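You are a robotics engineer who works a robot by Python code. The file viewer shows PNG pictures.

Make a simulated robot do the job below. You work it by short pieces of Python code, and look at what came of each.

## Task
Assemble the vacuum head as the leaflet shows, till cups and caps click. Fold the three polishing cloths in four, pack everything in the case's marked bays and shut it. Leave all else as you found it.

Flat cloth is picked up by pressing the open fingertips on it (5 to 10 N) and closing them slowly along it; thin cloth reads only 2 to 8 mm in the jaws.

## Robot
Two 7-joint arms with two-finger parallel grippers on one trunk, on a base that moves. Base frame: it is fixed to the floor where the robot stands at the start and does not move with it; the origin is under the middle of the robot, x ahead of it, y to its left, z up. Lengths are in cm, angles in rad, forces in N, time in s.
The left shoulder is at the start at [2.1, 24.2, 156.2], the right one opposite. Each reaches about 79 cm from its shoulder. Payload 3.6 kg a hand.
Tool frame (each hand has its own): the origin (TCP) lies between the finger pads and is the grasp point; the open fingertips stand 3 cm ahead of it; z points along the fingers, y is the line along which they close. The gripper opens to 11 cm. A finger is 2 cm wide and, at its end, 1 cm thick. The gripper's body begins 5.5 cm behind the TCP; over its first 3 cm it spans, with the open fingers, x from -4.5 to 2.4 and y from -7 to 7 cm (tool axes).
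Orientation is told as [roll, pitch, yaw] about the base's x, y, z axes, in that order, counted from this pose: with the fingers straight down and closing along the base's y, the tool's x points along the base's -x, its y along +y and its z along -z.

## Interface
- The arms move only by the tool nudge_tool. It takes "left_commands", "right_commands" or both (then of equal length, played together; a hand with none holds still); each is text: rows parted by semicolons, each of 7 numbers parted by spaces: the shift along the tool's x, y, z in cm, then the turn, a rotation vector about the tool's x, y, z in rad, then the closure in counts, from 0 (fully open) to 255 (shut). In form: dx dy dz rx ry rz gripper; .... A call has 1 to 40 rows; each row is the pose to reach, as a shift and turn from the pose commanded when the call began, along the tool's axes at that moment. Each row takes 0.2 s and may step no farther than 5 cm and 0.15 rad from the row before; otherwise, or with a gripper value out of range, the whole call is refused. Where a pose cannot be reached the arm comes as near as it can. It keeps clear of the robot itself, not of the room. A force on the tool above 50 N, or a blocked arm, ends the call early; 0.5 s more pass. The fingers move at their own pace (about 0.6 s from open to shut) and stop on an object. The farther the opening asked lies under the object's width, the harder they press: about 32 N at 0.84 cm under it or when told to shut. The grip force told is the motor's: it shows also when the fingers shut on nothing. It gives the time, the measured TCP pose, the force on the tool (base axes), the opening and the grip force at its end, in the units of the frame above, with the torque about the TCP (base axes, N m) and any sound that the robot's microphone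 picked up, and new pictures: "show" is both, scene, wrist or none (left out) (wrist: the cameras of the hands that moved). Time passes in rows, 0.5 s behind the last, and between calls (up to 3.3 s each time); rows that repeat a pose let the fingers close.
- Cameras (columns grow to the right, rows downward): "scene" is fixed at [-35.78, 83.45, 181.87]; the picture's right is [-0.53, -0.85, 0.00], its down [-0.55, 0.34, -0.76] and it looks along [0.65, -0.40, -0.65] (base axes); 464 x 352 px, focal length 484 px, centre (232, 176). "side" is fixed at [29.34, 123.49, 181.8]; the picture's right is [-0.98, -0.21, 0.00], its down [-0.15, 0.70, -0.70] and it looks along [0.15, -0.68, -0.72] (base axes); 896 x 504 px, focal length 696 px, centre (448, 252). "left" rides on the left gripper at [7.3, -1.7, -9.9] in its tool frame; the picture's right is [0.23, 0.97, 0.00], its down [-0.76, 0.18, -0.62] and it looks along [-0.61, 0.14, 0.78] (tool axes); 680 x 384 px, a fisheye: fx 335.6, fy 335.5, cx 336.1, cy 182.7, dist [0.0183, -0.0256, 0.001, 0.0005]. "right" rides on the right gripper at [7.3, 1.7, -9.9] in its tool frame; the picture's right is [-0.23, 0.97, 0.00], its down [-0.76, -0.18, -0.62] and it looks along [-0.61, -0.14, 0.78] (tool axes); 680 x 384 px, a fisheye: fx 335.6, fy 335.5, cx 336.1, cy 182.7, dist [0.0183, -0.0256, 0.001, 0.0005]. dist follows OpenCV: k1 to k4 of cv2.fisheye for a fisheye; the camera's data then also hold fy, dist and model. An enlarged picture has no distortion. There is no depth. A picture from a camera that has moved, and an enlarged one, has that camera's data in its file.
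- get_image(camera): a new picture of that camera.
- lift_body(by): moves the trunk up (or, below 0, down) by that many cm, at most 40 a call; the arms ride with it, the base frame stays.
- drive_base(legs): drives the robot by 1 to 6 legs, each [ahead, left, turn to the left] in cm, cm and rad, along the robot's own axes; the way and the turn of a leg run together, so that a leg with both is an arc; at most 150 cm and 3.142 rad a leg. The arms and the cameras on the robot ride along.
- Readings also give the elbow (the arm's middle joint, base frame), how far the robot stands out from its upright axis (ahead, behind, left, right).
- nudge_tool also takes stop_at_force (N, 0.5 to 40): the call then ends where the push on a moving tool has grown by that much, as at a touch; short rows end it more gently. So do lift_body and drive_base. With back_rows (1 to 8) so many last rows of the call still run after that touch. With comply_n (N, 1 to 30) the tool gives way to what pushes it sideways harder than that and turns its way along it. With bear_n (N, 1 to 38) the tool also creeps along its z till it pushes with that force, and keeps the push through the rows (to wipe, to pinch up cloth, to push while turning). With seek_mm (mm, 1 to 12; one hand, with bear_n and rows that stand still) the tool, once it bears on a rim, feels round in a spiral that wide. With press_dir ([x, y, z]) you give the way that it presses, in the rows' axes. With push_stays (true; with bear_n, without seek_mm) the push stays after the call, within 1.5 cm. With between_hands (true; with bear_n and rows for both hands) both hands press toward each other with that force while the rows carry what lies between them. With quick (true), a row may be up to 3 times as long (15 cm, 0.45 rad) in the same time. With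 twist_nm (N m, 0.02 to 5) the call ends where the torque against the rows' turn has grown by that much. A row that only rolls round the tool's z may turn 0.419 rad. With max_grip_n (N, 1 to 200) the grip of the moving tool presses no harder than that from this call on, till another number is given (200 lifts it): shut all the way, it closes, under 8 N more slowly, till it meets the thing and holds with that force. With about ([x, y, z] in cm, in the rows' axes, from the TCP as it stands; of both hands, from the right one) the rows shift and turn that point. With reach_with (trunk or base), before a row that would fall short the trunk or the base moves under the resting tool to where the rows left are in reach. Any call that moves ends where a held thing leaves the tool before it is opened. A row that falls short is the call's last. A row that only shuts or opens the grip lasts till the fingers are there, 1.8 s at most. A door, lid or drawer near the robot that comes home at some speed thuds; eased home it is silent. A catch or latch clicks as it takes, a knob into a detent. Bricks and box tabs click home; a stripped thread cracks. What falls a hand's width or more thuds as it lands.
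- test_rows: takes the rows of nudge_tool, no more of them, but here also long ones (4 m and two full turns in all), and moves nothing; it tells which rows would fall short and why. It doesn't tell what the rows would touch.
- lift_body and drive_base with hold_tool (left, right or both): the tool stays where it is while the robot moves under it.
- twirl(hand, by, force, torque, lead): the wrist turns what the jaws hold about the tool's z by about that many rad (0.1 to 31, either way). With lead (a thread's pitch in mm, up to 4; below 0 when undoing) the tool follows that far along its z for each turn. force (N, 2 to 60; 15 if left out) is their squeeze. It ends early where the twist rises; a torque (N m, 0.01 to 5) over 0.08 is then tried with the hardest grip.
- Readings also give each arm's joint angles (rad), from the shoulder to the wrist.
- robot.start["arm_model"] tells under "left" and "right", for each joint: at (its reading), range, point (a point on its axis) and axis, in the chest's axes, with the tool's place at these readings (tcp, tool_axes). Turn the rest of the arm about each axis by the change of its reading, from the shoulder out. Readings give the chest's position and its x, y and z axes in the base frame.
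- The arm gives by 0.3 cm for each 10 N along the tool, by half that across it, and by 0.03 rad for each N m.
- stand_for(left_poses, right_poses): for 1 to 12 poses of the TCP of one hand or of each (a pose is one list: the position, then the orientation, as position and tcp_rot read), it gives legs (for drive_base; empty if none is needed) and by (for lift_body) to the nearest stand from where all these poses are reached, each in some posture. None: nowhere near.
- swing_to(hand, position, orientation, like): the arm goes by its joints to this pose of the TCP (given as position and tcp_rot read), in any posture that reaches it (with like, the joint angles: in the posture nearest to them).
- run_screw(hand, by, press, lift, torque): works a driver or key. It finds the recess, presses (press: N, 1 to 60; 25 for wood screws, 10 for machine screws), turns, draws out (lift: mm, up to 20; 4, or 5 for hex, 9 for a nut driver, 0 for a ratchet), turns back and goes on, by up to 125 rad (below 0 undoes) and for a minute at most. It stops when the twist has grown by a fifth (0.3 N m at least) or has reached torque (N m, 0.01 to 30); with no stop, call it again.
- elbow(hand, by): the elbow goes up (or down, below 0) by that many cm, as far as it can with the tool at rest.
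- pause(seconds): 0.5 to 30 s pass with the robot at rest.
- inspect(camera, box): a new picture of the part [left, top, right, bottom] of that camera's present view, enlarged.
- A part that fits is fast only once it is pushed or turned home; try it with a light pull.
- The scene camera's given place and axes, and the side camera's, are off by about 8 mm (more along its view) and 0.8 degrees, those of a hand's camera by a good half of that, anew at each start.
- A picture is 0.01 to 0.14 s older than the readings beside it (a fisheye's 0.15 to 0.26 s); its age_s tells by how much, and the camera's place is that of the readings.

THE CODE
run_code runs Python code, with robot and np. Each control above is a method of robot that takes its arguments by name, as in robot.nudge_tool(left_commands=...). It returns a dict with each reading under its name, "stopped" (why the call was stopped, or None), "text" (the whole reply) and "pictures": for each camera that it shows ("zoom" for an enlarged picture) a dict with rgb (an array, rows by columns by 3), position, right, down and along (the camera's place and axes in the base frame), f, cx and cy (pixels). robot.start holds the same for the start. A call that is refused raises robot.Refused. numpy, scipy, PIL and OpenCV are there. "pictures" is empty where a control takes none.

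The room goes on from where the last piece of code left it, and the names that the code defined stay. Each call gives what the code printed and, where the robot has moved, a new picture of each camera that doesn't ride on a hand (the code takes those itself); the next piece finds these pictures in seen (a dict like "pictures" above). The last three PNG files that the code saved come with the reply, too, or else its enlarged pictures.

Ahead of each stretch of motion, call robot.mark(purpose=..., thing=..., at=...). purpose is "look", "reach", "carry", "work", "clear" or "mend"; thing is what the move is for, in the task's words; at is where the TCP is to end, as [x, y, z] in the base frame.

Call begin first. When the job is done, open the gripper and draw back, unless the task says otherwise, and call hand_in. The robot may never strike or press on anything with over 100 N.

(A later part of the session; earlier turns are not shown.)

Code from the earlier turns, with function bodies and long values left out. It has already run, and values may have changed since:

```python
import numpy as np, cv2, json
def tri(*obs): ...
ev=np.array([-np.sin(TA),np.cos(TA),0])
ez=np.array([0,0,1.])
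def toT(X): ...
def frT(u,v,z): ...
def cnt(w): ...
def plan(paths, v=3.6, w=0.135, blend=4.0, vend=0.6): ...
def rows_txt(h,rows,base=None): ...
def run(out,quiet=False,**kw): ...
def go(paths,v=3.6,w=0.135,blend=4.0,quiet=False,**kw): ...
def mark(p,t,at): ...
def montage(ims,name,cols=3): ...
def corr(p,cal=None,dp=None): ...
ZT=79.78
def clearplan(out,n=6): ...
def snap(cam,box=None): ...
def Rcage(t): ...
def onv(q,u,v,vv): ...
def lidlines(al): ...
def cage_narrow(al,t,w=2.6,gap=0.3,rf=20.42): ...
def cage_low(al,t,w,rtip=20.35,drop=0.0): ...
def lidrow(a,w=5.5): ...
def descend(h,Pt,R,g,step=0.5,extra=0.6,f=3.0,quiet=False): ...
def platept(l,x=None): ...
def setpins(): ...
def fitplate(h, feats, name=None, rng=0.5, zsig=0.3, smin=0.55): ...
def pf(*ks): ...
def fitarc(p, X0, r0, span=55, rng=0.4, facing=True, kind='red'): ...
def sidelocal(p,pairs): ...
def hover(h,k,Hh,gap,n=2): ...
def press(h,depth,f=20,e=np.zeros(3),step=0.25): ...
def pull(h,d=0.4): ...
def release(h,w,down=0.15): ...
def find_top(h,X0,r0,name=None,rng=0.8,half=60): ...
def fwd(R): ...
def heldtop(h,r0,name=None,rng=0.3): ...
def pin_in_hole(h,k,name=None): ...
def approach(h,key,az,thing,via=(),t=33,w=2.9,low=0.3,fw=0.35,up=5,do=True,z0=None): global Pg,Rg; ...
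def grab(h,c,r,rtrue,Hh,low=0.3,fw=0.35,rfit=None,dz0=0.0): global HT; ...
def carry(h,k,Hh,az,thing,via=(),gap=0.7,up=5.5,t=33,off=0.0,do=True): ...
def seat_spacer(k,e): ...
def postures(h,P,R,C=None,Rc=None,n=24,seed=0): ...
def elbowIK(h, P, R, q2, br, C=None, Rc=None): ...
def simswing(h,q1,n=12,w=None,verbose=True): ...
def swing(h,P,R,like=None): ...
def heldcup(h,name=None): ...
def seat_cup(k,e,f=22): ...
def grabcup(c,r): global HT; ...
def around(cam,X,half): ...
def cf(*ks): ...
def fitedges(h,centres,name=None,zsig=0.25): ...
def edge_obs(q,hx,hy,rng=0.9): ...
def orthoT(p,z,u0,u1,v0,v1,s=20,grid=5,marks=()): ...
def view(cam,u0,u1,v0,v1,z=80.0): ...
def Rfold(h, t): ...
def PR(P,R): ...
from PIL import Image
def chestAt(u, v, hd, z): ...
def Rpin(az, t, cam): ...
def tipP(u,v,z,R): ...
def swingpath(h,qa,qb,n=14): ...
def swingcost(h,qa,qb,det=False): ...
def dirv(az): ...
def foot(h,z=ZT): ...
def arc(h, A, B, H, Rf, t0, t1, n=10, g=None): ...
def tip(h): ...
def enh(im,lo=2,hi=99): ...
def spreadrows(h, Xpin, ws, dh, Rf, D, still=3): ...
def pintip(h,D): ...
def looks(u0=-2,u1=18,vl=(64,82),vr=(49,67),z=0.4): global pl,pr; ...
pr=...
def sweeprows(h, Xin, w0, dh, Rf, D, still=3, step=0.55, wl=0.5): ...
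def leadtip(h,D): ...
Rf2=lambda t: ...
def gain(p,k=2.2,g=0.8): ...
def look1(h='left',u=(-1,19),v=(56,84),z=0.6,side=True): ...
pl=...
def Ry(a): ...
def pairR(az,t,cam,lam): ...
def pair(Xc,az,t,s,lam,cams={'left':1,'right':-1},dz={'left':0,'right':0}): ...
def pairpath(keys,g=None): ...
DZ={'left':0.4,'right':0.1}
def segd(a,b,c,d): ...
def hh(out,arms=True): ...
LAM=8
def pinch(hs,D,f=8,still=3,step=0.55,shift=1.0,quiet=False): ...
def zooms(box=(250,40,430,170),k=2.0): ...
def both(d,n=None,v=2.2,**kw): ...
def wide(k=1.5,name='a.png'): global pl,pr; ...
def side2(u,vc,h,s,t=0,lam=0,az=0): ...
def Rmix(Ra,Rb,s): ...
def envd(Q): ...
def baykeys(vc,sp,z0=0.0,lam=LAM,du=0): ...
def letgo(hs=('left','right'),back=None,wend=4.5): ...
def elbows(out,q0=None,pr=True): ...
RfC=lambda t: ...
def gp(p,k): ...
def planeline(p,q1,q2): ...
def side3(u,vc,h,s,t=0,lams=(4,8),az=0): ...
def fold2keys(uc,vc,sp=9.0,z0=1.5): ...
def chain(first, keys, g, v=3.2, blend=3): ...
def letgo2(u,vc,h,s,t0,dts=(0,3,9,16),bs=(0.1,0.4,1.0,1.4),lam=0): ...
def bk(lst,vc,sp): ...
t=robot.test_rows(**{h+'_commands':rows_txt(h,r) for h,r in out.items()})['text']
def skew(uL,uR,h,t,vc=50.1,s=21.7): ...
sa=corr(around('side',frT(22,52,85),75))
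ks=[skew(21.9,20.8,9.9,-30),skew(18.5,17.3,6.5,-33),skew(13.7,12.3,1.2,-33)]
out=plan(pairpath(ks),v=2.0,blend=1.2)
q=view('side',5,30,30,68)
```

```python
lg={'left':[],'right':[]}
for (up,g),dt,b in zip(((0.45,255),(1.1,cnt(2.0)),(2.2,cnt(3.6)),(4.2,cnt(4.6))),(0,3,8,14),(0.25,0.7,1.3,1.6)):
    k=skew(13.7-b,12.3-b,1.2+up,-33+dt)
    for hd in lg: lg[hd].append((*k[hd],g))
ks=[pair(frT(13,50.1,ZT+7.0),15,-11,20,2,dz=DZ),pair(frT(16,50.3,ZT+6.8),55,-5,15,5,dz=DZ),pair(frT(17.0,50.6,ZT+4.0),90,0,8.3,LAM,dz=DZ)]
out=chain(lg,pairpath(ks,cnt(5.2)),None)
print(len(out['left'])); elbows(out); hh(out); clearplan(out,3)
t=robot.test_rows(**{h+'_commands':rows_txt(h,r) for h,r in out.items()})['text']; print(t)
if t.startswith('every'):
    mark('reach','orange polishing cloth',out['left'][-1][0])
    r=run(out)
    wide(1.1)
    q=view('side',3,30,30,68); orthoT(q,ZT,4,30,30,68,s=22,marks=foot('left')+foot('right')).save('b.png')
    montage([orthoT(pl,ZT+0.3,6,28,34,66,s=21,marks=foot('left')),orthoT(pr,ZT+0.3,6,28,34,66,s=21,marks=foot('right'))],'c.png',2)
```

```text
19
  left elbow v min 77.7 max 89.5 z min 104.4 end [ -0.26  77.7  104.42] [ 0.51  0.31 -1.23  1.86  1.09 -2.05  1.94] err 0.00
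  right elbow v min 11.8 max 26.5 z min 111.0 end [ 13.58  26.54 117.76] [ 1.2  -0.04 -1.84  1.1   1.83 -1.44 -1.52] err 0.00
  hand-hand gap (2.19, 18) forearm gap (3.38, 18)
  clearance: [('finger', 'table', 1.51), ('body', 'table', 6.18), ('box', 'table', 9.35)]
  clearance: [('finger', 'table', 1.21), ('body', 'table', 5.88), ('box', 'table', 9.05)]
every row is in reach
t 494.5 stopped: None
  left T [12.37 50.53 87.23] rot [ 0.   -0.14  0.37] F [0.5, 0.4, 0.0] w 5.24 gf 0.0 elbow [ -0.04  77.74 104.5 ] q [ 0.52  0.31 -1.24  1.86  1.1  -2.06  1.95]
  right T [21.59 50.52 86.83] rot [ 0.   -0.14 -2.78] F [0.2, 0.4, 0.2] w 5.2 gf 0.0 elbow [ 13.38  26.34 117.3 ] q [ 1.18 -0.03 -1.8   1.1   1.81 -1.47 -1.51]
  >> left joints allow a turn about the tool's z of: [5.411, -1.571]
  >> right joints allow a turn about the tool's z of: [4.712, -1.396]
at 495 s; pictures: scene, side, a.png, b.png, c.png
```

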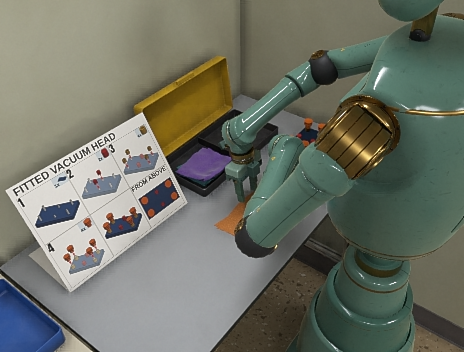

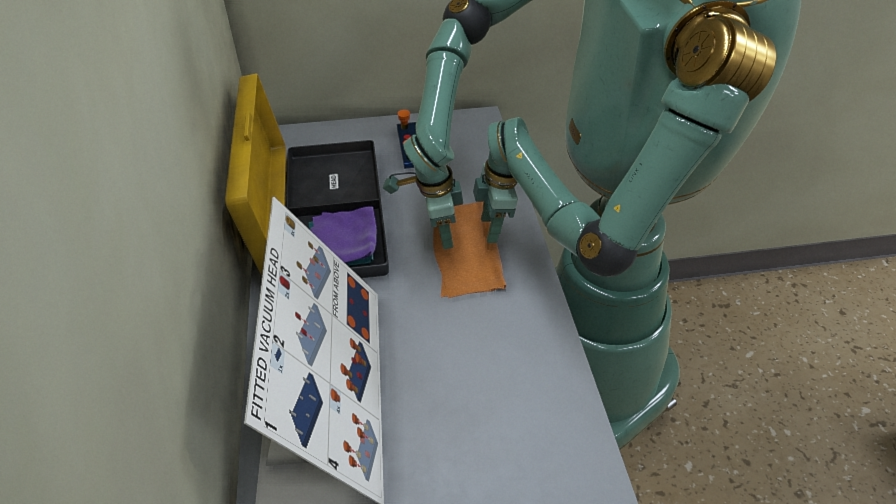

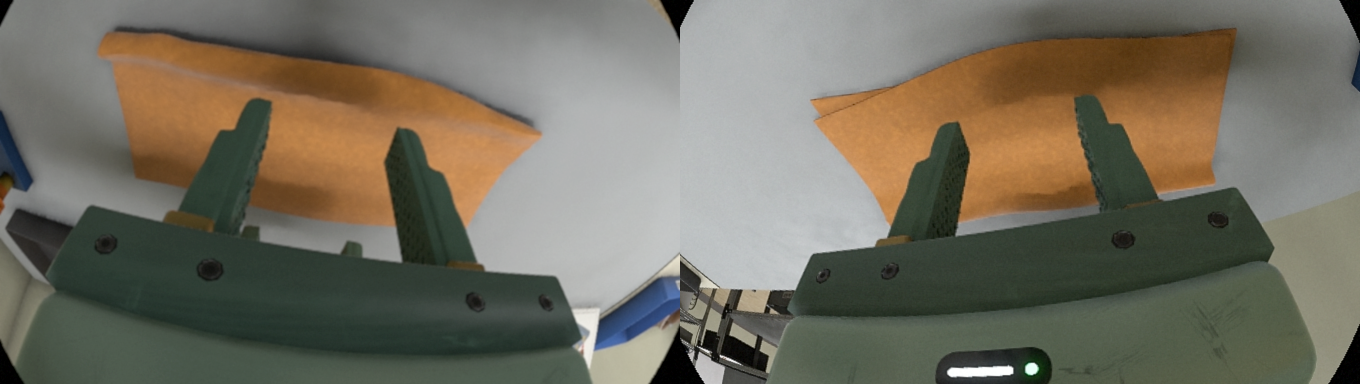

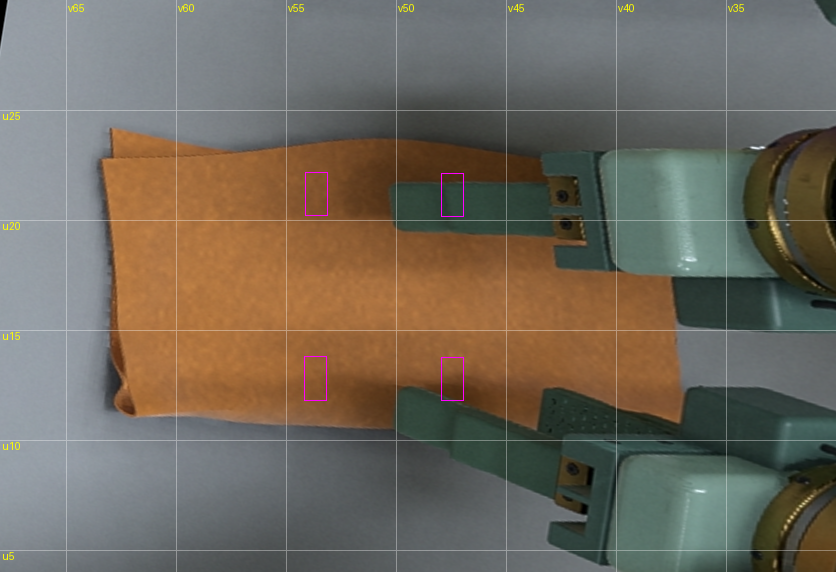

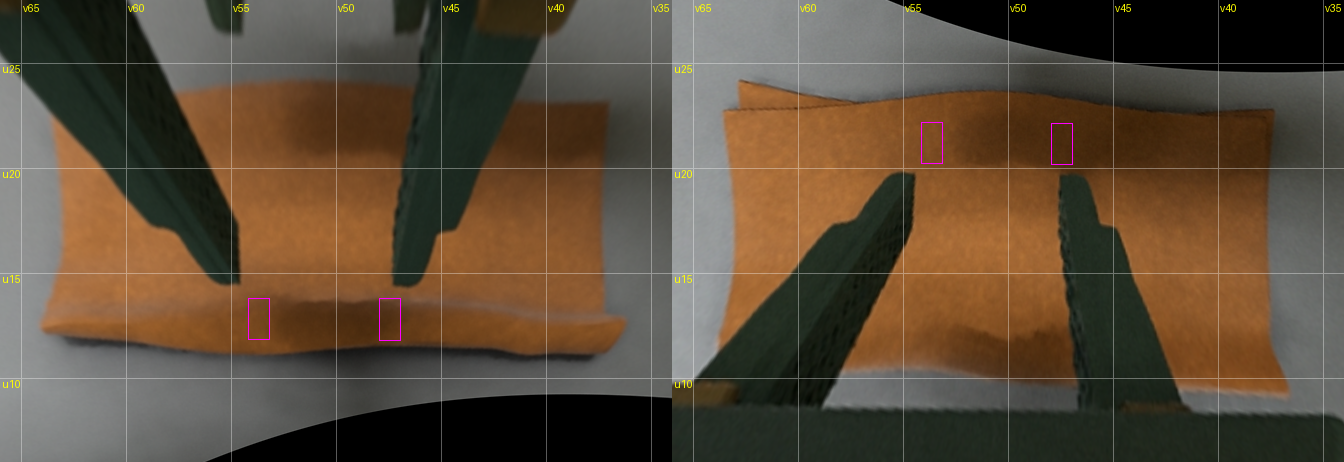

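```python
k2=pair(frT(16.95,50.7,ZT+0.9),90,0,8.2,LAM,dz=DZ)
mark('reach','orange polishing cloth',k2['left'][0])
go(pairpath([k2]),v=1.6,quiet=True)
mark('work','orange polishing cloth',k2['left'][0]-0.7*ez)
r=pinch(('left','right'),{'left':ev,'right':ev},f=9,shift=0)
zooms((250,40,430,180),1.5)
wide(1.1)
```

```text
t 499.7 stopped: None
  left T [12.69 50.65 83.42] rot [-0.01 -0.15  0.37] F [4.0, 0.9, 9.8] w 0.41 gf 32.0 elbow [ -0.7   77.66 104.1 ] q [ 0.5   0.31 -1.27  1.75  0.96 -1.86  1.83]
  right T [21.29 50.83 83.2 ] rot [ 0.   -0.14 -2.77] F [-2.4, -1.6, 9.5] w 0.44 gf 31.9 elbow [ 11.91  27.99 115.11] q [ 1.09 -0.08 -1.8   0.96  1.75 -1.41 -1.61]
  >> left joints allow a turn about the tool's z of: [5.411, -1.745]
  >> right joints allow a turn about the tool's z of: [4.887, -1.396]
at 500 s; pictures: scene, side, b.png, a.png
```

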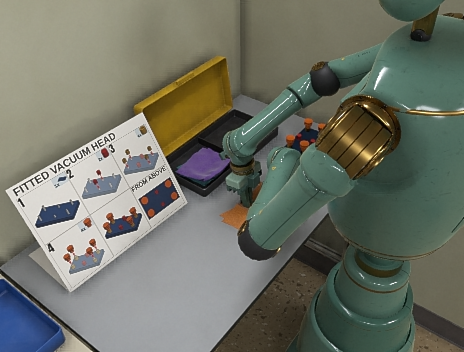

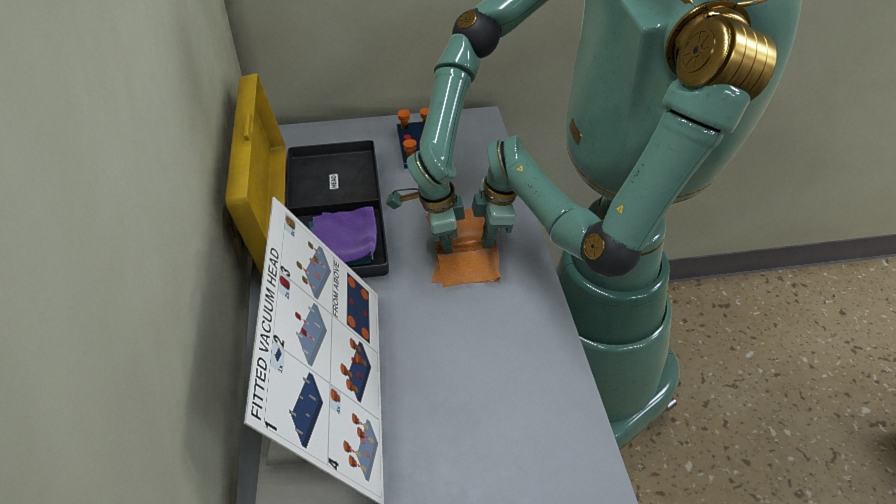

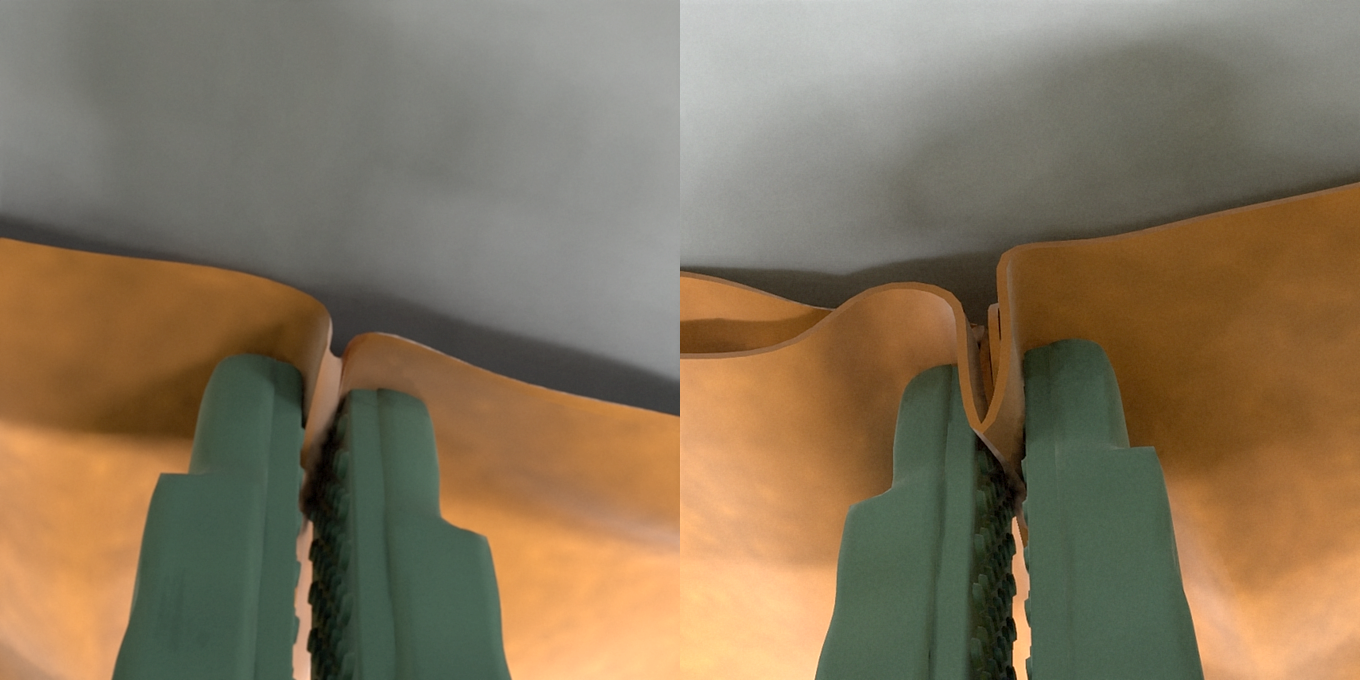

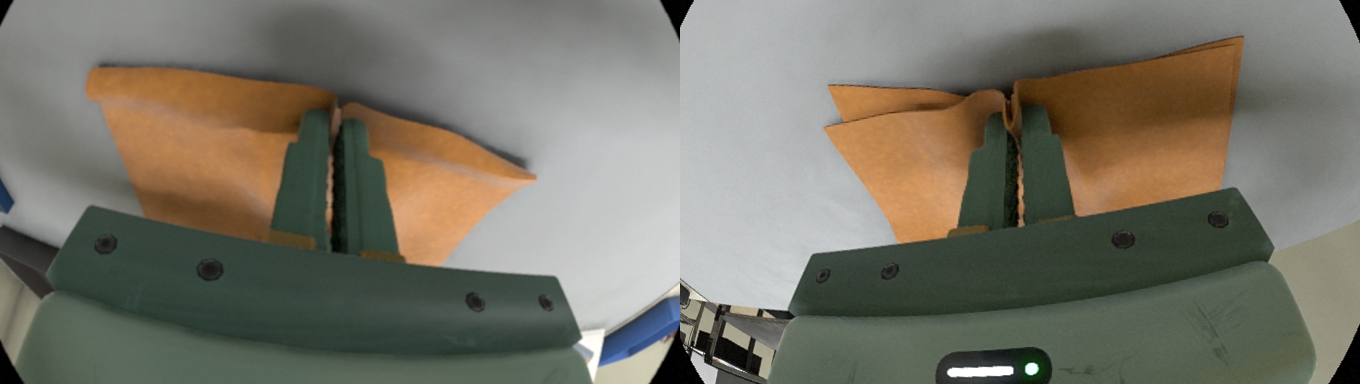

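```python
sp=7.95
ks=[pair(frT(17.0,50.7,ZT+5),90,0,sp,LAM,dz=DZ),pair(frT(17.2,50.5,ZT+13.0),90,0,sp,LAM,dz=DZ),pair(frT(20,49.5,ZT+16.5),62,-9,sp,LAM,dz=DZ),pair(frT(25,48,ZT+19.3),28,-20,sp,LAM,dz=DZ),pair(frT(31,46.5,ZT+21),0,-31,sp,LAM,dz=DZ),pair(frT(41,46.4,ZT+21),0,-40,sp,LAM,dz=DZ)]
out=plan(pairpath(ks),v=2.1,w=0.11,blend=3)
print(len(out['left'])); elbows(out); hh(out); clearplan(out,3)
t=robot.test_rows(**{h+'_commands':rows_txt(h,r) for h,r in out.items()})['text']; print(t)
if t.startswith('every'):
    mark('carry','orange polishing cloth',out['left'][-1][0])
    r=run(out)
    wide(1.3)
    sa=corr(around('side',frT(41,46,92),60)); b=around('scene',frT(41,46,92),40)
    montage([gain(sa,1.3),gain(b,1.3).resize((664,504))],'c.png',2)
    zl=corr(snap('left',[170,0,500,220])); zr=corr(snap('right',[170,0,500,220])); montage([gain(zl,1.5),gain(zr,1.7)],'b.png',2)
```

```text
28
  left elbow v min 75.7 max 78.3 z min 104.3 end [ 10.18  76.5  113.13] [ 0.95  0.26 -1.05  1.54  0.83 -1.55 -0.14] err 0.00
  right elbow v min 10.9 max 27.5 z min 115.7 end [ 14.96  13.94 124.39] [ 1.4   0.37 -1.71  1.56  1.01 -1.23  0.21] err 0.00
  hand-hand gap (1.5, 13) forearm gap (2.84, 0)
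  clearance: [('finger', 'table', 1.63), ('body', 'table', 9.8), ('finger', 'leaflet', 10.31)]
  clearance: [('finger', 'table', 1.4), ('cam', 'case', 8.96), ('body', 'table', 9.62)]
every row is in reach
t 505.7 stopped: None
  left T [ 39.2   50.86 102.8 ] rot [ 0.69 -0.1  -1.29] F [1.1, -2.5, -0.5] w 0.37 gf 32.6 elbow [ 10.87  77.13 114.19] q [ 0.99  0.28 -1.13  1.53  0.87 -1.51 -0.1 ]
  right T [ 39.05  41.92 102.89] rot [-0.71 -0.1   2.03] F [-0.5, 2.5, 0.2] w 0.41 gf 32.3 elbow [ 14.85  13.86 123.7 ] q [ 1.38  0.38 -1.68  1.57  0.99 -1.26  0.21]
  >> left joints allow a turn about the tool's z of: [3.665, -2.793]
  >> right joints allow a turn about the tool's z of: [3.665, -3.665]
at 507 s; pictures: scene, side, a.png, c.png, b.png
```

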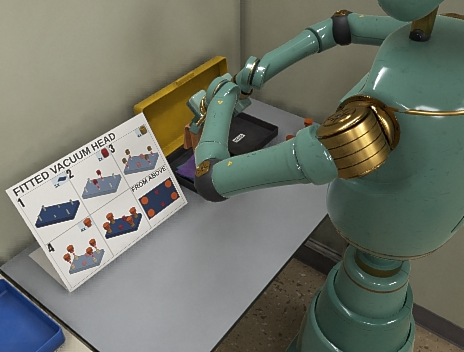

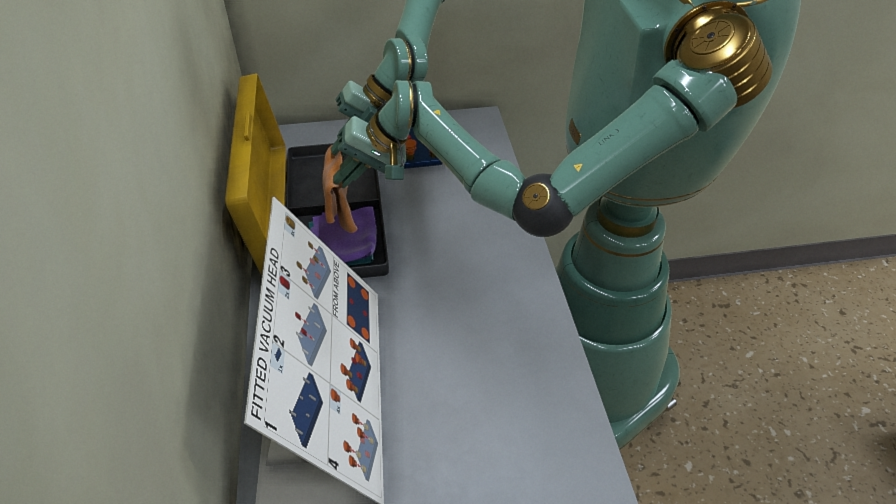

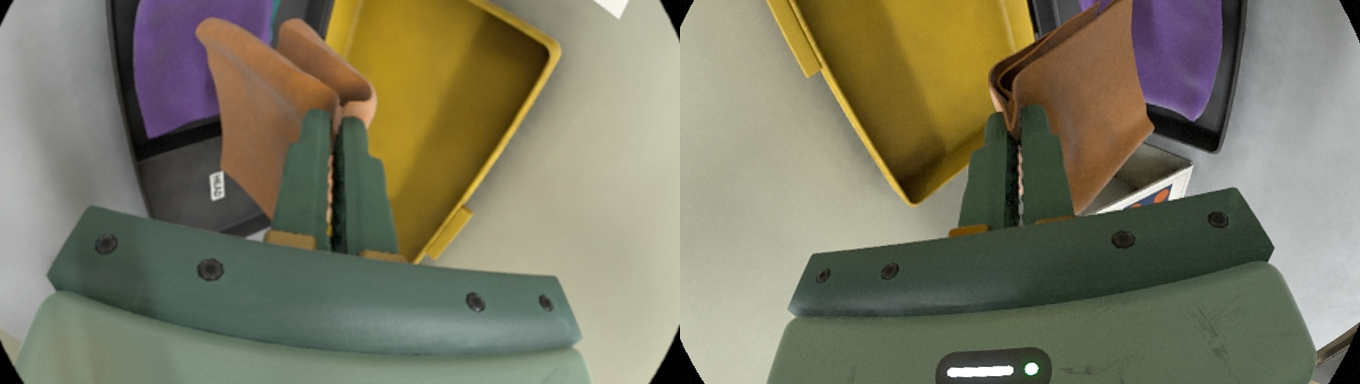

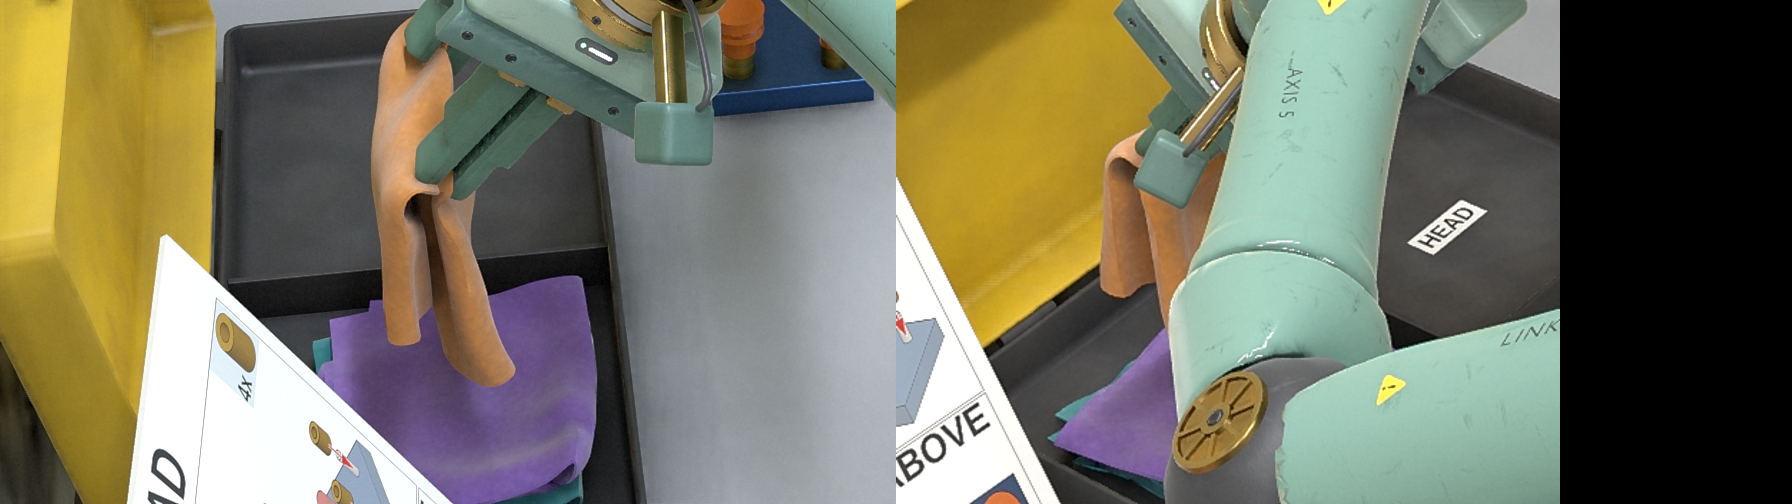

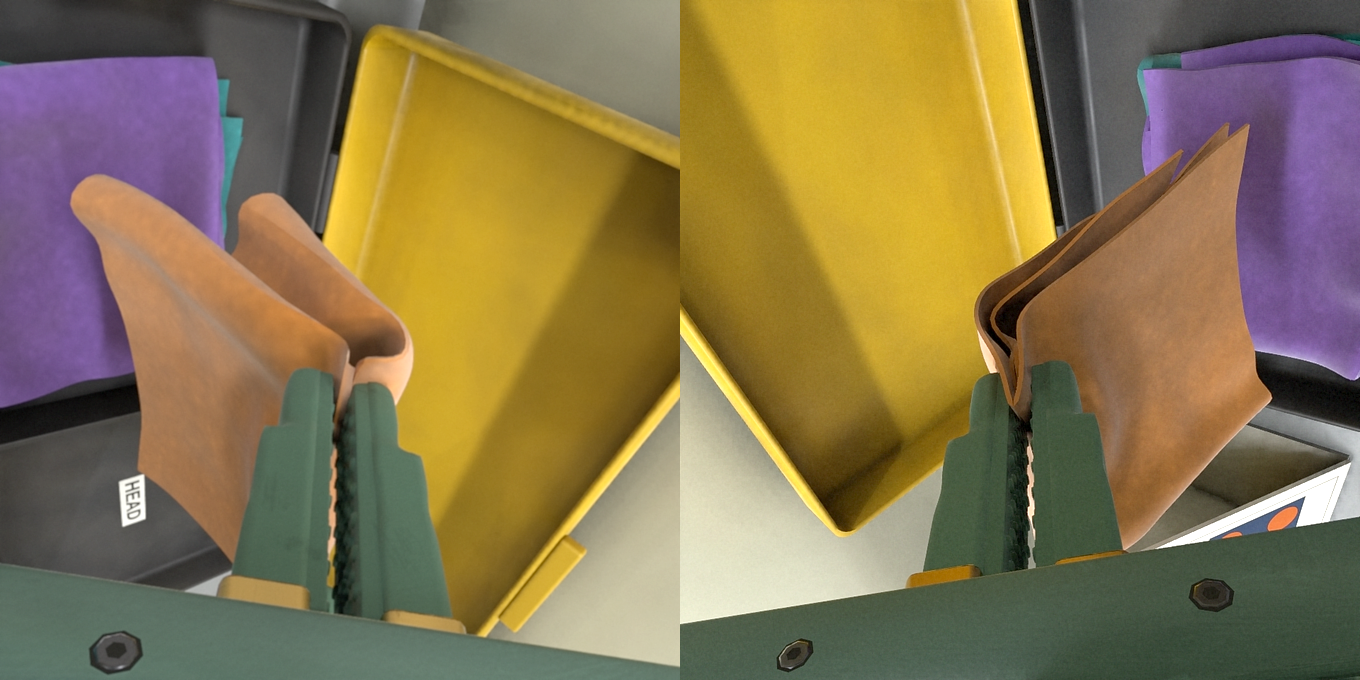

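```python
for nm,obs in(('nearL',[(sa,497,382),(zl,92,180),(zr,590,400)]),('farL',[(sa,403,342),(zl,265,198)]),('nearR',[(zr,568,125),(zl,140,470)]),('purple FR',[(sa,330,320),(zr,465,70)]),('purple FR2',[(sa,370,300),(zr,502,53)]),('purple NR',[(sa,582,277),(pl,150,138)]),('purple NL',[(sa,580,470),(pr,1207-680,118)])):
    X,e=tri(*obs); print(nm,(toT(X)-[0,0,ZT]).round(1),e)
sb=corr(around('scene',frT(41,46,92),40))
X,e=tri((zl,214,58),(sb,(1056-896)*464/664,445*352/504)); print('purple FL',(toT(X)-[0,0,ZT]).round(1),e)
print(toT(tip('left'))-[0,0,ZT],toT(tip('right'))-[0,0,ZT])
```

```text
nearL [39.4 51.2  8.4] [0.15, 0.42, 0.5]
farL [43.4 52.6 13.1] [0.13, 0.13]
nearR [39.9 39.4 10.3] [0.18, 0.18]
purple FR [47.6 39.4  2.9] [0.02, 0.02]
purple FR2 [45.5 38.9  3.4] [0.01, 0.01]
purple NR [35.2 40.8  5.3] [0.3, 0.3]
purple NL [35.8 52.2  3.1] [0.39, 0.39]
purple FL [47.3 53.5  2. ] [0.39, 0.39]
[41.08 50.45 20.72] [40.97 42.32 20.84]
at 507 s; pictures: 1003_zoom.png
```

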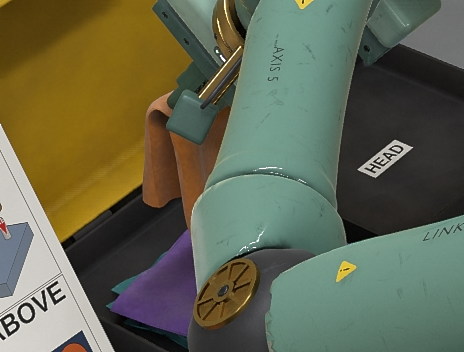

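```python
sp=7.7
ks=bk([(47,20,-45),(50.8,17.2,-48),(49.4,14.2,-46),(45.3,11.0,-40)],46.5,sp)
out=plan(pairpath(ks),v=2.0,w=0.11,blend=1.2)
print(len(out['left'])); elbows(out); hh(out); clearplan(out,3)
t=robot.test_rows(**{h+'_commands':rows_txt(h,r) for h,r in out.items()})['text']; print(t)
if t.startswith('every'):
    mark('carry','orange polishing cloth',out['left'][-1][0])
    r=run(out)
    wide(1.3)
    a=around('side',frT(44,46,86),60); b=around('scene',frT(44,46,86),40)
    montage([gain(a,1.3),gain(b,1.3).resize((664,504))],'c.png',2)
    zooms((170,0,500,220),1.6)
```

```text
11
  left elbow v min 71.9 max 76.8 z min 112.9 end [ 10.76  73.16 112.92] [ 0.96  0.16 -1.21  1.09  0.67 -1.07 -0.29] err 0.00
  right elbow v min 14.3 max 20.3 z min 118.9 end [ 14.31  19.05 118.86] [ 1.23  0.21 -1.72  1.11  0.84 -0.9   0.01] err 0.00
  hand-hand gap (1.6, 3) forearm gap (3.82, 3)
  clearance: [('finger', 'lid', 4.0), ('body', 'leaflet', 5.94), ('cam', 'leaflet', 6.84)]
  clearance: [('finger', 'lid', 3.96), ('finger', 'tab', 7.77), ('body', 'lid', 8.4)]
every row is in reach
t 509.1 stopped: None
  left T [43.39 50.84 93.51] rot [ 0.71 -0.11 -1.29] F [0.3, -0.2, -0.5] w 0.37 gf 32.2 elbow [ 10.52  73.18 112.8 ] q [ 0.95  0.16 -1.19  1.1   0.66 -1.08 -0.29]
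  right T [43.43 42.22 93.16] rot [-0.7  -0.1   2.04] F [0.4, 0.4, 0.2] w 0.41 gf 31.6 elbow [ 14.19  19.02 118.79] q [ 1.22  0.21 -1.72  1.1   0.84 -0.91  0.01]
  >> left joints allow a turn about the tool's z of: [3.491, -2.967]
  >> right joints allow a turn about the tool's z of: [4.014, -3.491]
at 509 s; pictures: scene, side, a.png, c.png, b.png
```

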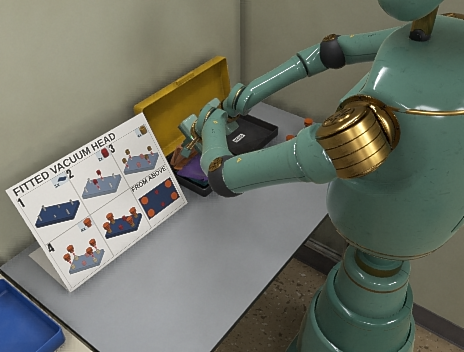

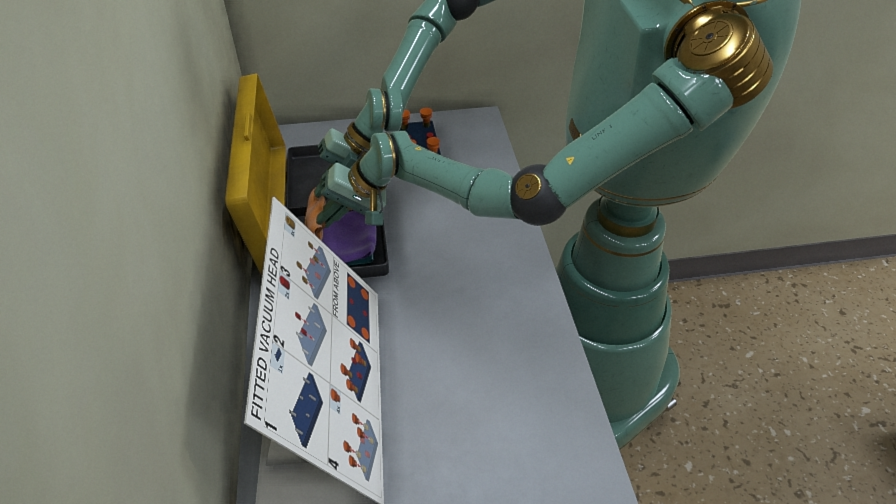

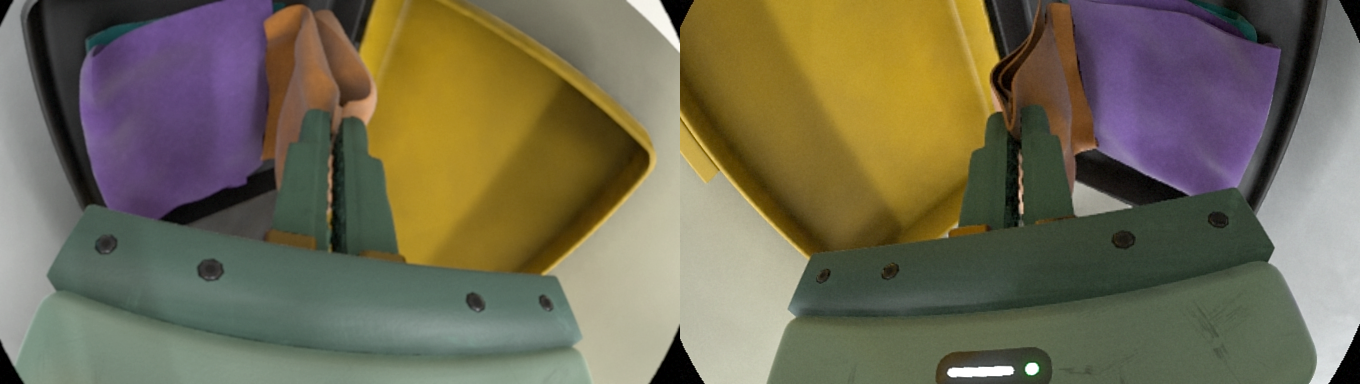

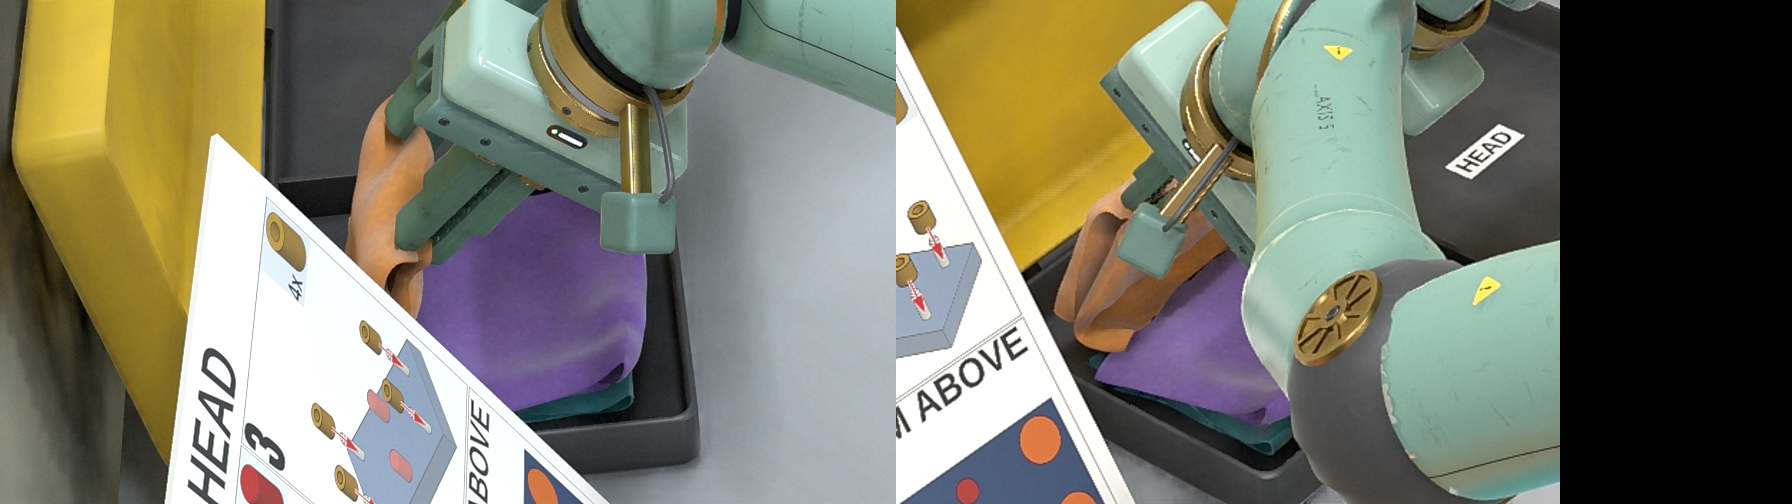

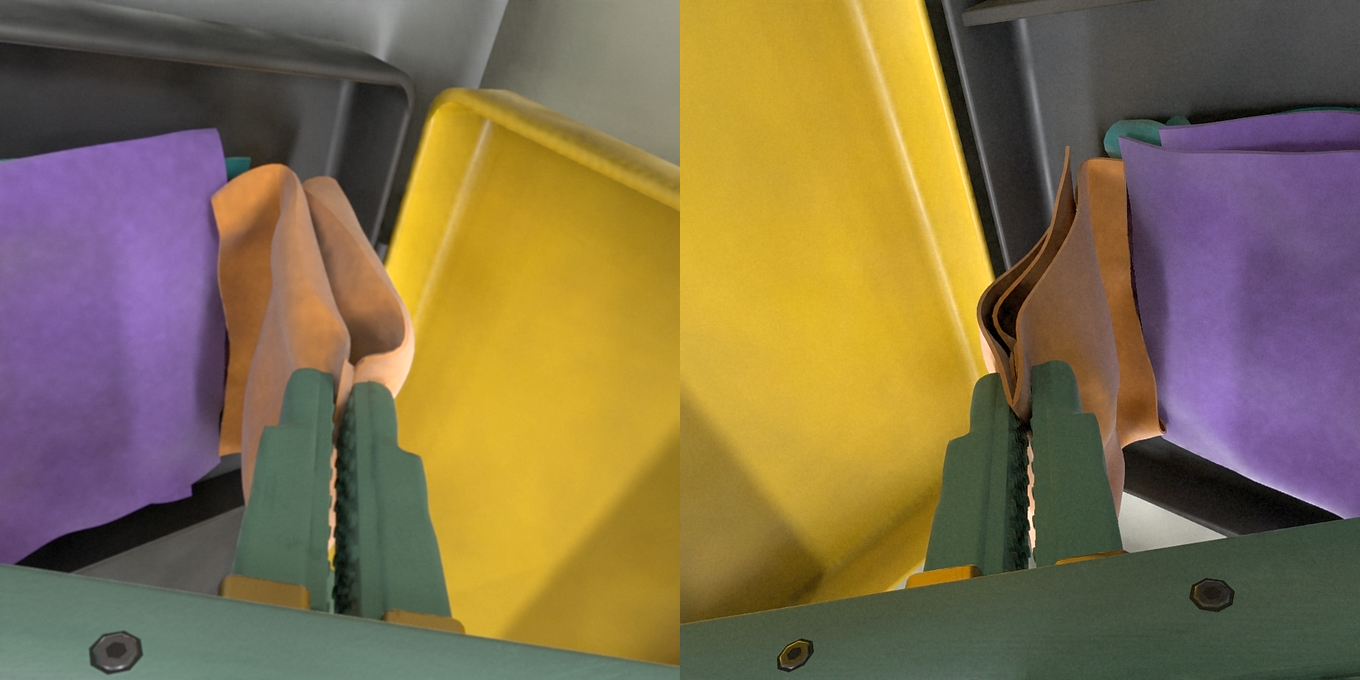

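```python
def bk2(lst,vc,sp): return [pair(frT(u,vc,ZT+h),0,t,sp,LAM,dz={'left':0.4+d,'right':0.1-d}) for u,h,t,d in lst]
ks=bk2([(48.5,15.0,-47,0.1),(51.6,16.4,-54,0.15)],46.5,sp)
out=plan(pairpath(ks),v=1.8,w=0.11,blend=2)
print(len(out['left'])); elbows(out); hh(out); clearplan(out,3)
t=robot.test_rows(**{h+'_commands':rows_txt(h,r) for h,r in out.items()})['text']; print(t)
if t.startswith('every'):
    mark('mend','orange polishing cloth',out['left'][-1][0])
    r=run(out)
    wide(1.3)
    sb=corr(around('scene',frT(50,46,88),40)); gain(sb,1.3).resize((928,704)).save('c.png')
    zl=corr(snap('left',[120,0,500,220])); zr=corr(snap('right',[190,0,570,220])); montage([gain(zl,1.5),gain(zr,1.7)],'b.png',2)
```

```text
6
  left elbow v min 71.5 max 73.1 z min 113.0 end [ 12.04  71.55 114.76] [ 1.03  0.11 -1.2   0.96  0.41 -0.87 -0.27] err 0.00
  right elbow v min 19.1 max 20.8 z min 119.0 end [ 14.69  20.77 119.51] [ 1.25  0.15 -1.69  0.96  0.54 -0.78  0.09] err 0.00
  hand-hand gap (1.61, 3) forearm gap (3.83, 2)
  clearance: [('finger', 'lid', 2.89), ('body', 'leaflet', 5.91), ('cam', 'leaflet', 6.16)]
  clearance: [('finger', 'lid', 2.81), ('finger', 'tab', 7.5), ('body', 'lid', 8.03)]
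every row is in reach
t 511.0 stopped: None
  left T [49.22 50.73 98.46] rot [ 0.95 -0.08 -1.31] F [0.1, -0.1, -0.2] w 0.37 gf 32.6 elbow [ 11.88  71.48 114.7 ] q [ 1.03  0.1  -1.19  0.96  0.39 -0.87 -0.26]
  right T [49.18 42.19 97.88] rot [-0.95 -0.09  2.06] F [0.3, 0.1, 0.4] w 0.37 gf 32.0 elbow [ 14.67  20.57 119.59] q [ 1.25  0.15 -1.7   0.97  0.54 -0.77  0.1 ]
  >> left joints allow a turn about the tool's z of: [3.665, -2.618]
  >> right joints allow a turn about the tool's z of: [4.189, -3.665]
at 512 s; pictures: scene, side, a.png, c.png, b.png
```

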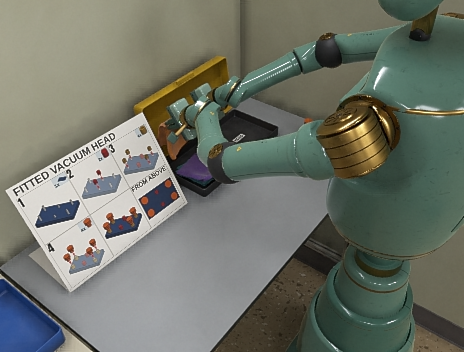

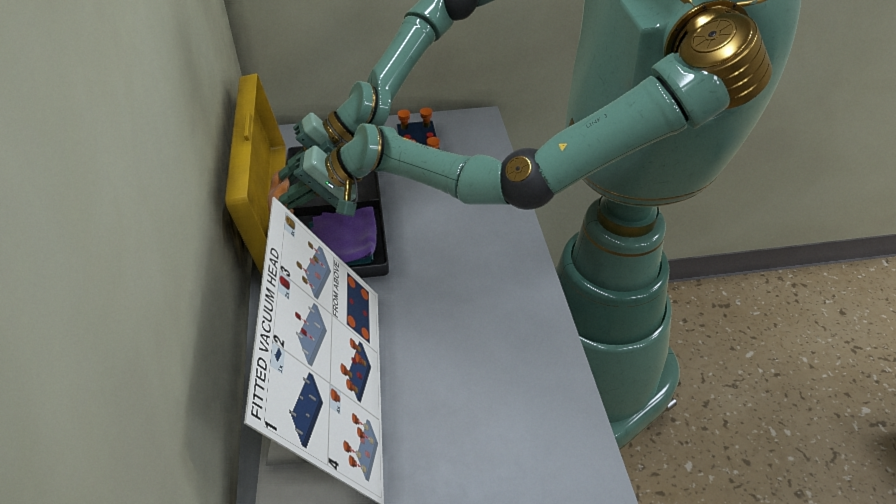

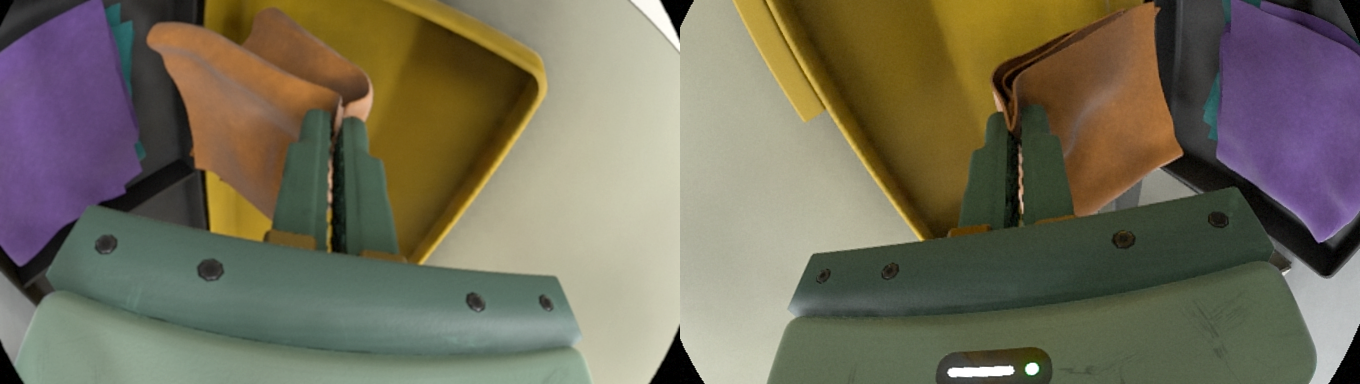

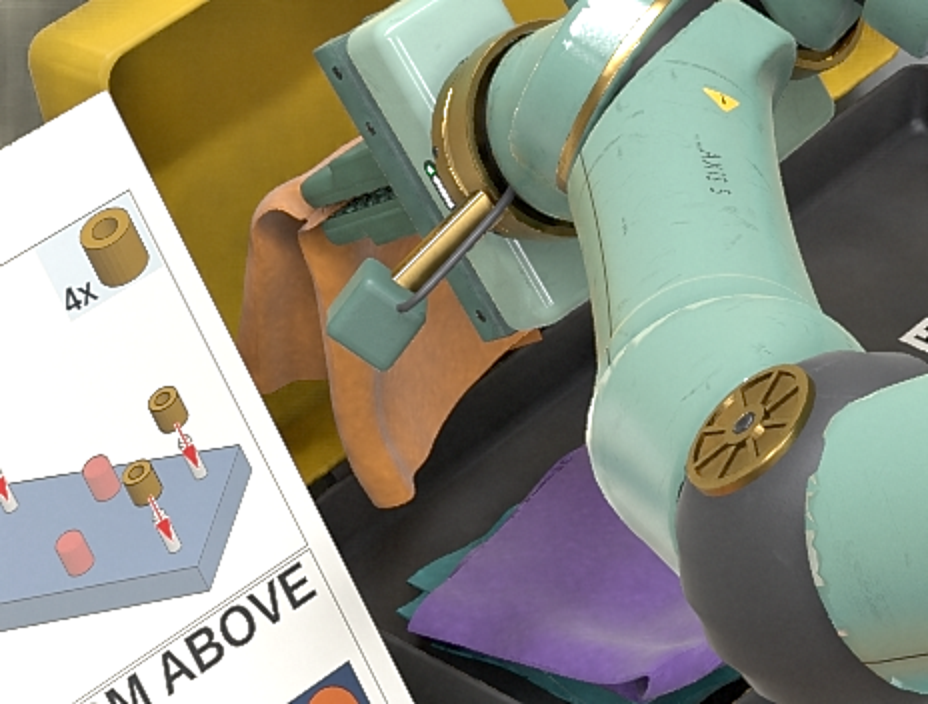

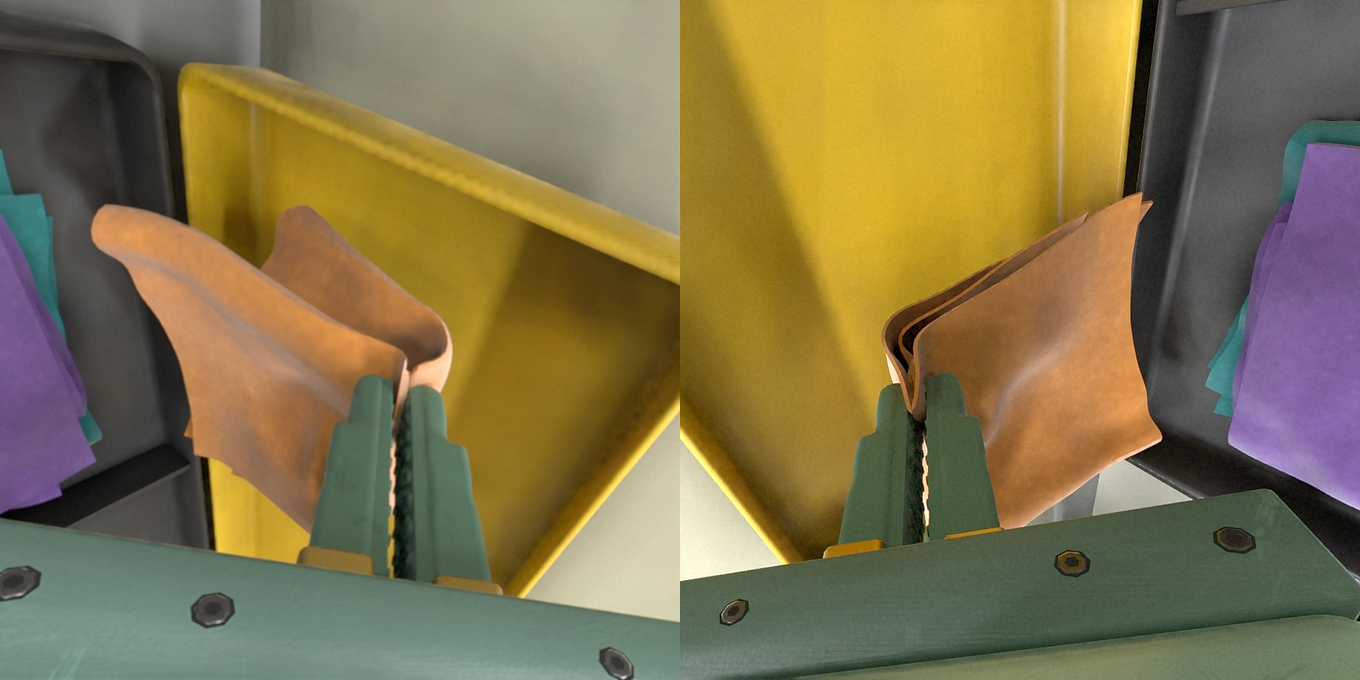

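```python
for nm,obs in(('nearL',[(sb,392/2,505/2),(zl,98,213),(zr,478,441)]),('nearR outer',[(zr,462,193),(zl,196,456)]),('nearR inner',[(zr,472,202),(zl,185,436),(sb,541/2,337/2)]),('farR',[(zr,406,214),(zl,233,472)]),('farL',[(zl,292,208),(sb,255/2,398/2)])):
    X,e=tri(*obs); print(nm,(toT(X)-[0,0,ZT]).round(1),e)
print(toT(tip('left'))-[0,0,ZT],toT(tip('right'))-[0,0,ZT])
```

```text
nearL [49.4 51.6  4.9] [0.39, 0.47, 0.12]
nearR outer [51.5 40.   5.9] [0.24, 0.24]
nearR inner [51.5 40.5  4.9] [0.15, 0.31, 0.2]
farR [52.2 39.9  8. ] [0.24, 0.24]
farL [53.9 53.2  9.3] [0.42, 0.42]
[51.63 50.32 16.94] [51.58 42.63 16.36]
at 512 s; pictures: none, as the robot has not moved
```

```python
ks=bk2([(52.2,14.7,-55,0.15),(51.4,13.6,-55,0.15),(48.0,13.3,-53,0.15),(44.2,12.5,-48,0.15)],46.5,sp)
out=plan(pairpath(ks),v=1.5,w=0.11,blend=0.8)
print(len(out['left'])); hh(out); clearplan(out,3)
t=robot.test_rows(**{h+'_commands':rows_txt(h,r) for h,r in out.items()})['text']; print(t)
if t.startswith('every'):
    mark('carry','orange polishing cloth',out['left'][-1][0])
    r=run(out)
    wide(1.3)
    sb=corr(around('scene',frT(47,46,86),40)); gain(sb,1.3).resize((928,704)).save('c.png')
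    zl=corr(snap('left',[120,0,500,220])); zr=corr(snap('right',[190,0,570,220])); montage([gain(zl,1.5),gain(zr,1.7)],'b.png',2)
```

```text
9
  hand-hand gap (1.61, 1) forearm gap (3.83, 1)
  clearance: [('finger', 'lid', 2.26), ('cam', 'leaflet', 5.07), ('body', 'leaflet', 5.58)]
  clearance: [('finger', 'lid', 2.18), ('body', 'lid', 7.46), ('finger', 'tab', 7.73)]
every row is in reach
t 514.0 stopped: None
  left T [42.   50.77 94.77] rot [ 0.84 -0.09 -1.3 ] F [0.5, 0.0, -0.3] w 0.37 gf 31.6 elbow [  9.07  75.03 111.39] q [ 0.89  0.22 -1.2   1.27  0.45 -1.09 -0.14]
  right T [41.93 42.29 94.22] rot [-0.85 -0.09  2.05] F [0.6, 0.2, 0.2] w 0.37 gf 31.7 elbow [ 13.31  17.03 117.61] q [ 1.18  0.27 -1.7   1.27  0.56 -0.99  0.23]
  >> left joints allow a turn about the tool's z of: [3.142, -2.443]
  >> right joints allow a turn about the tool's z of: [3.84, -3.84]
at 514 s; pictures: scene, side, a.png, c.png, b.png
```

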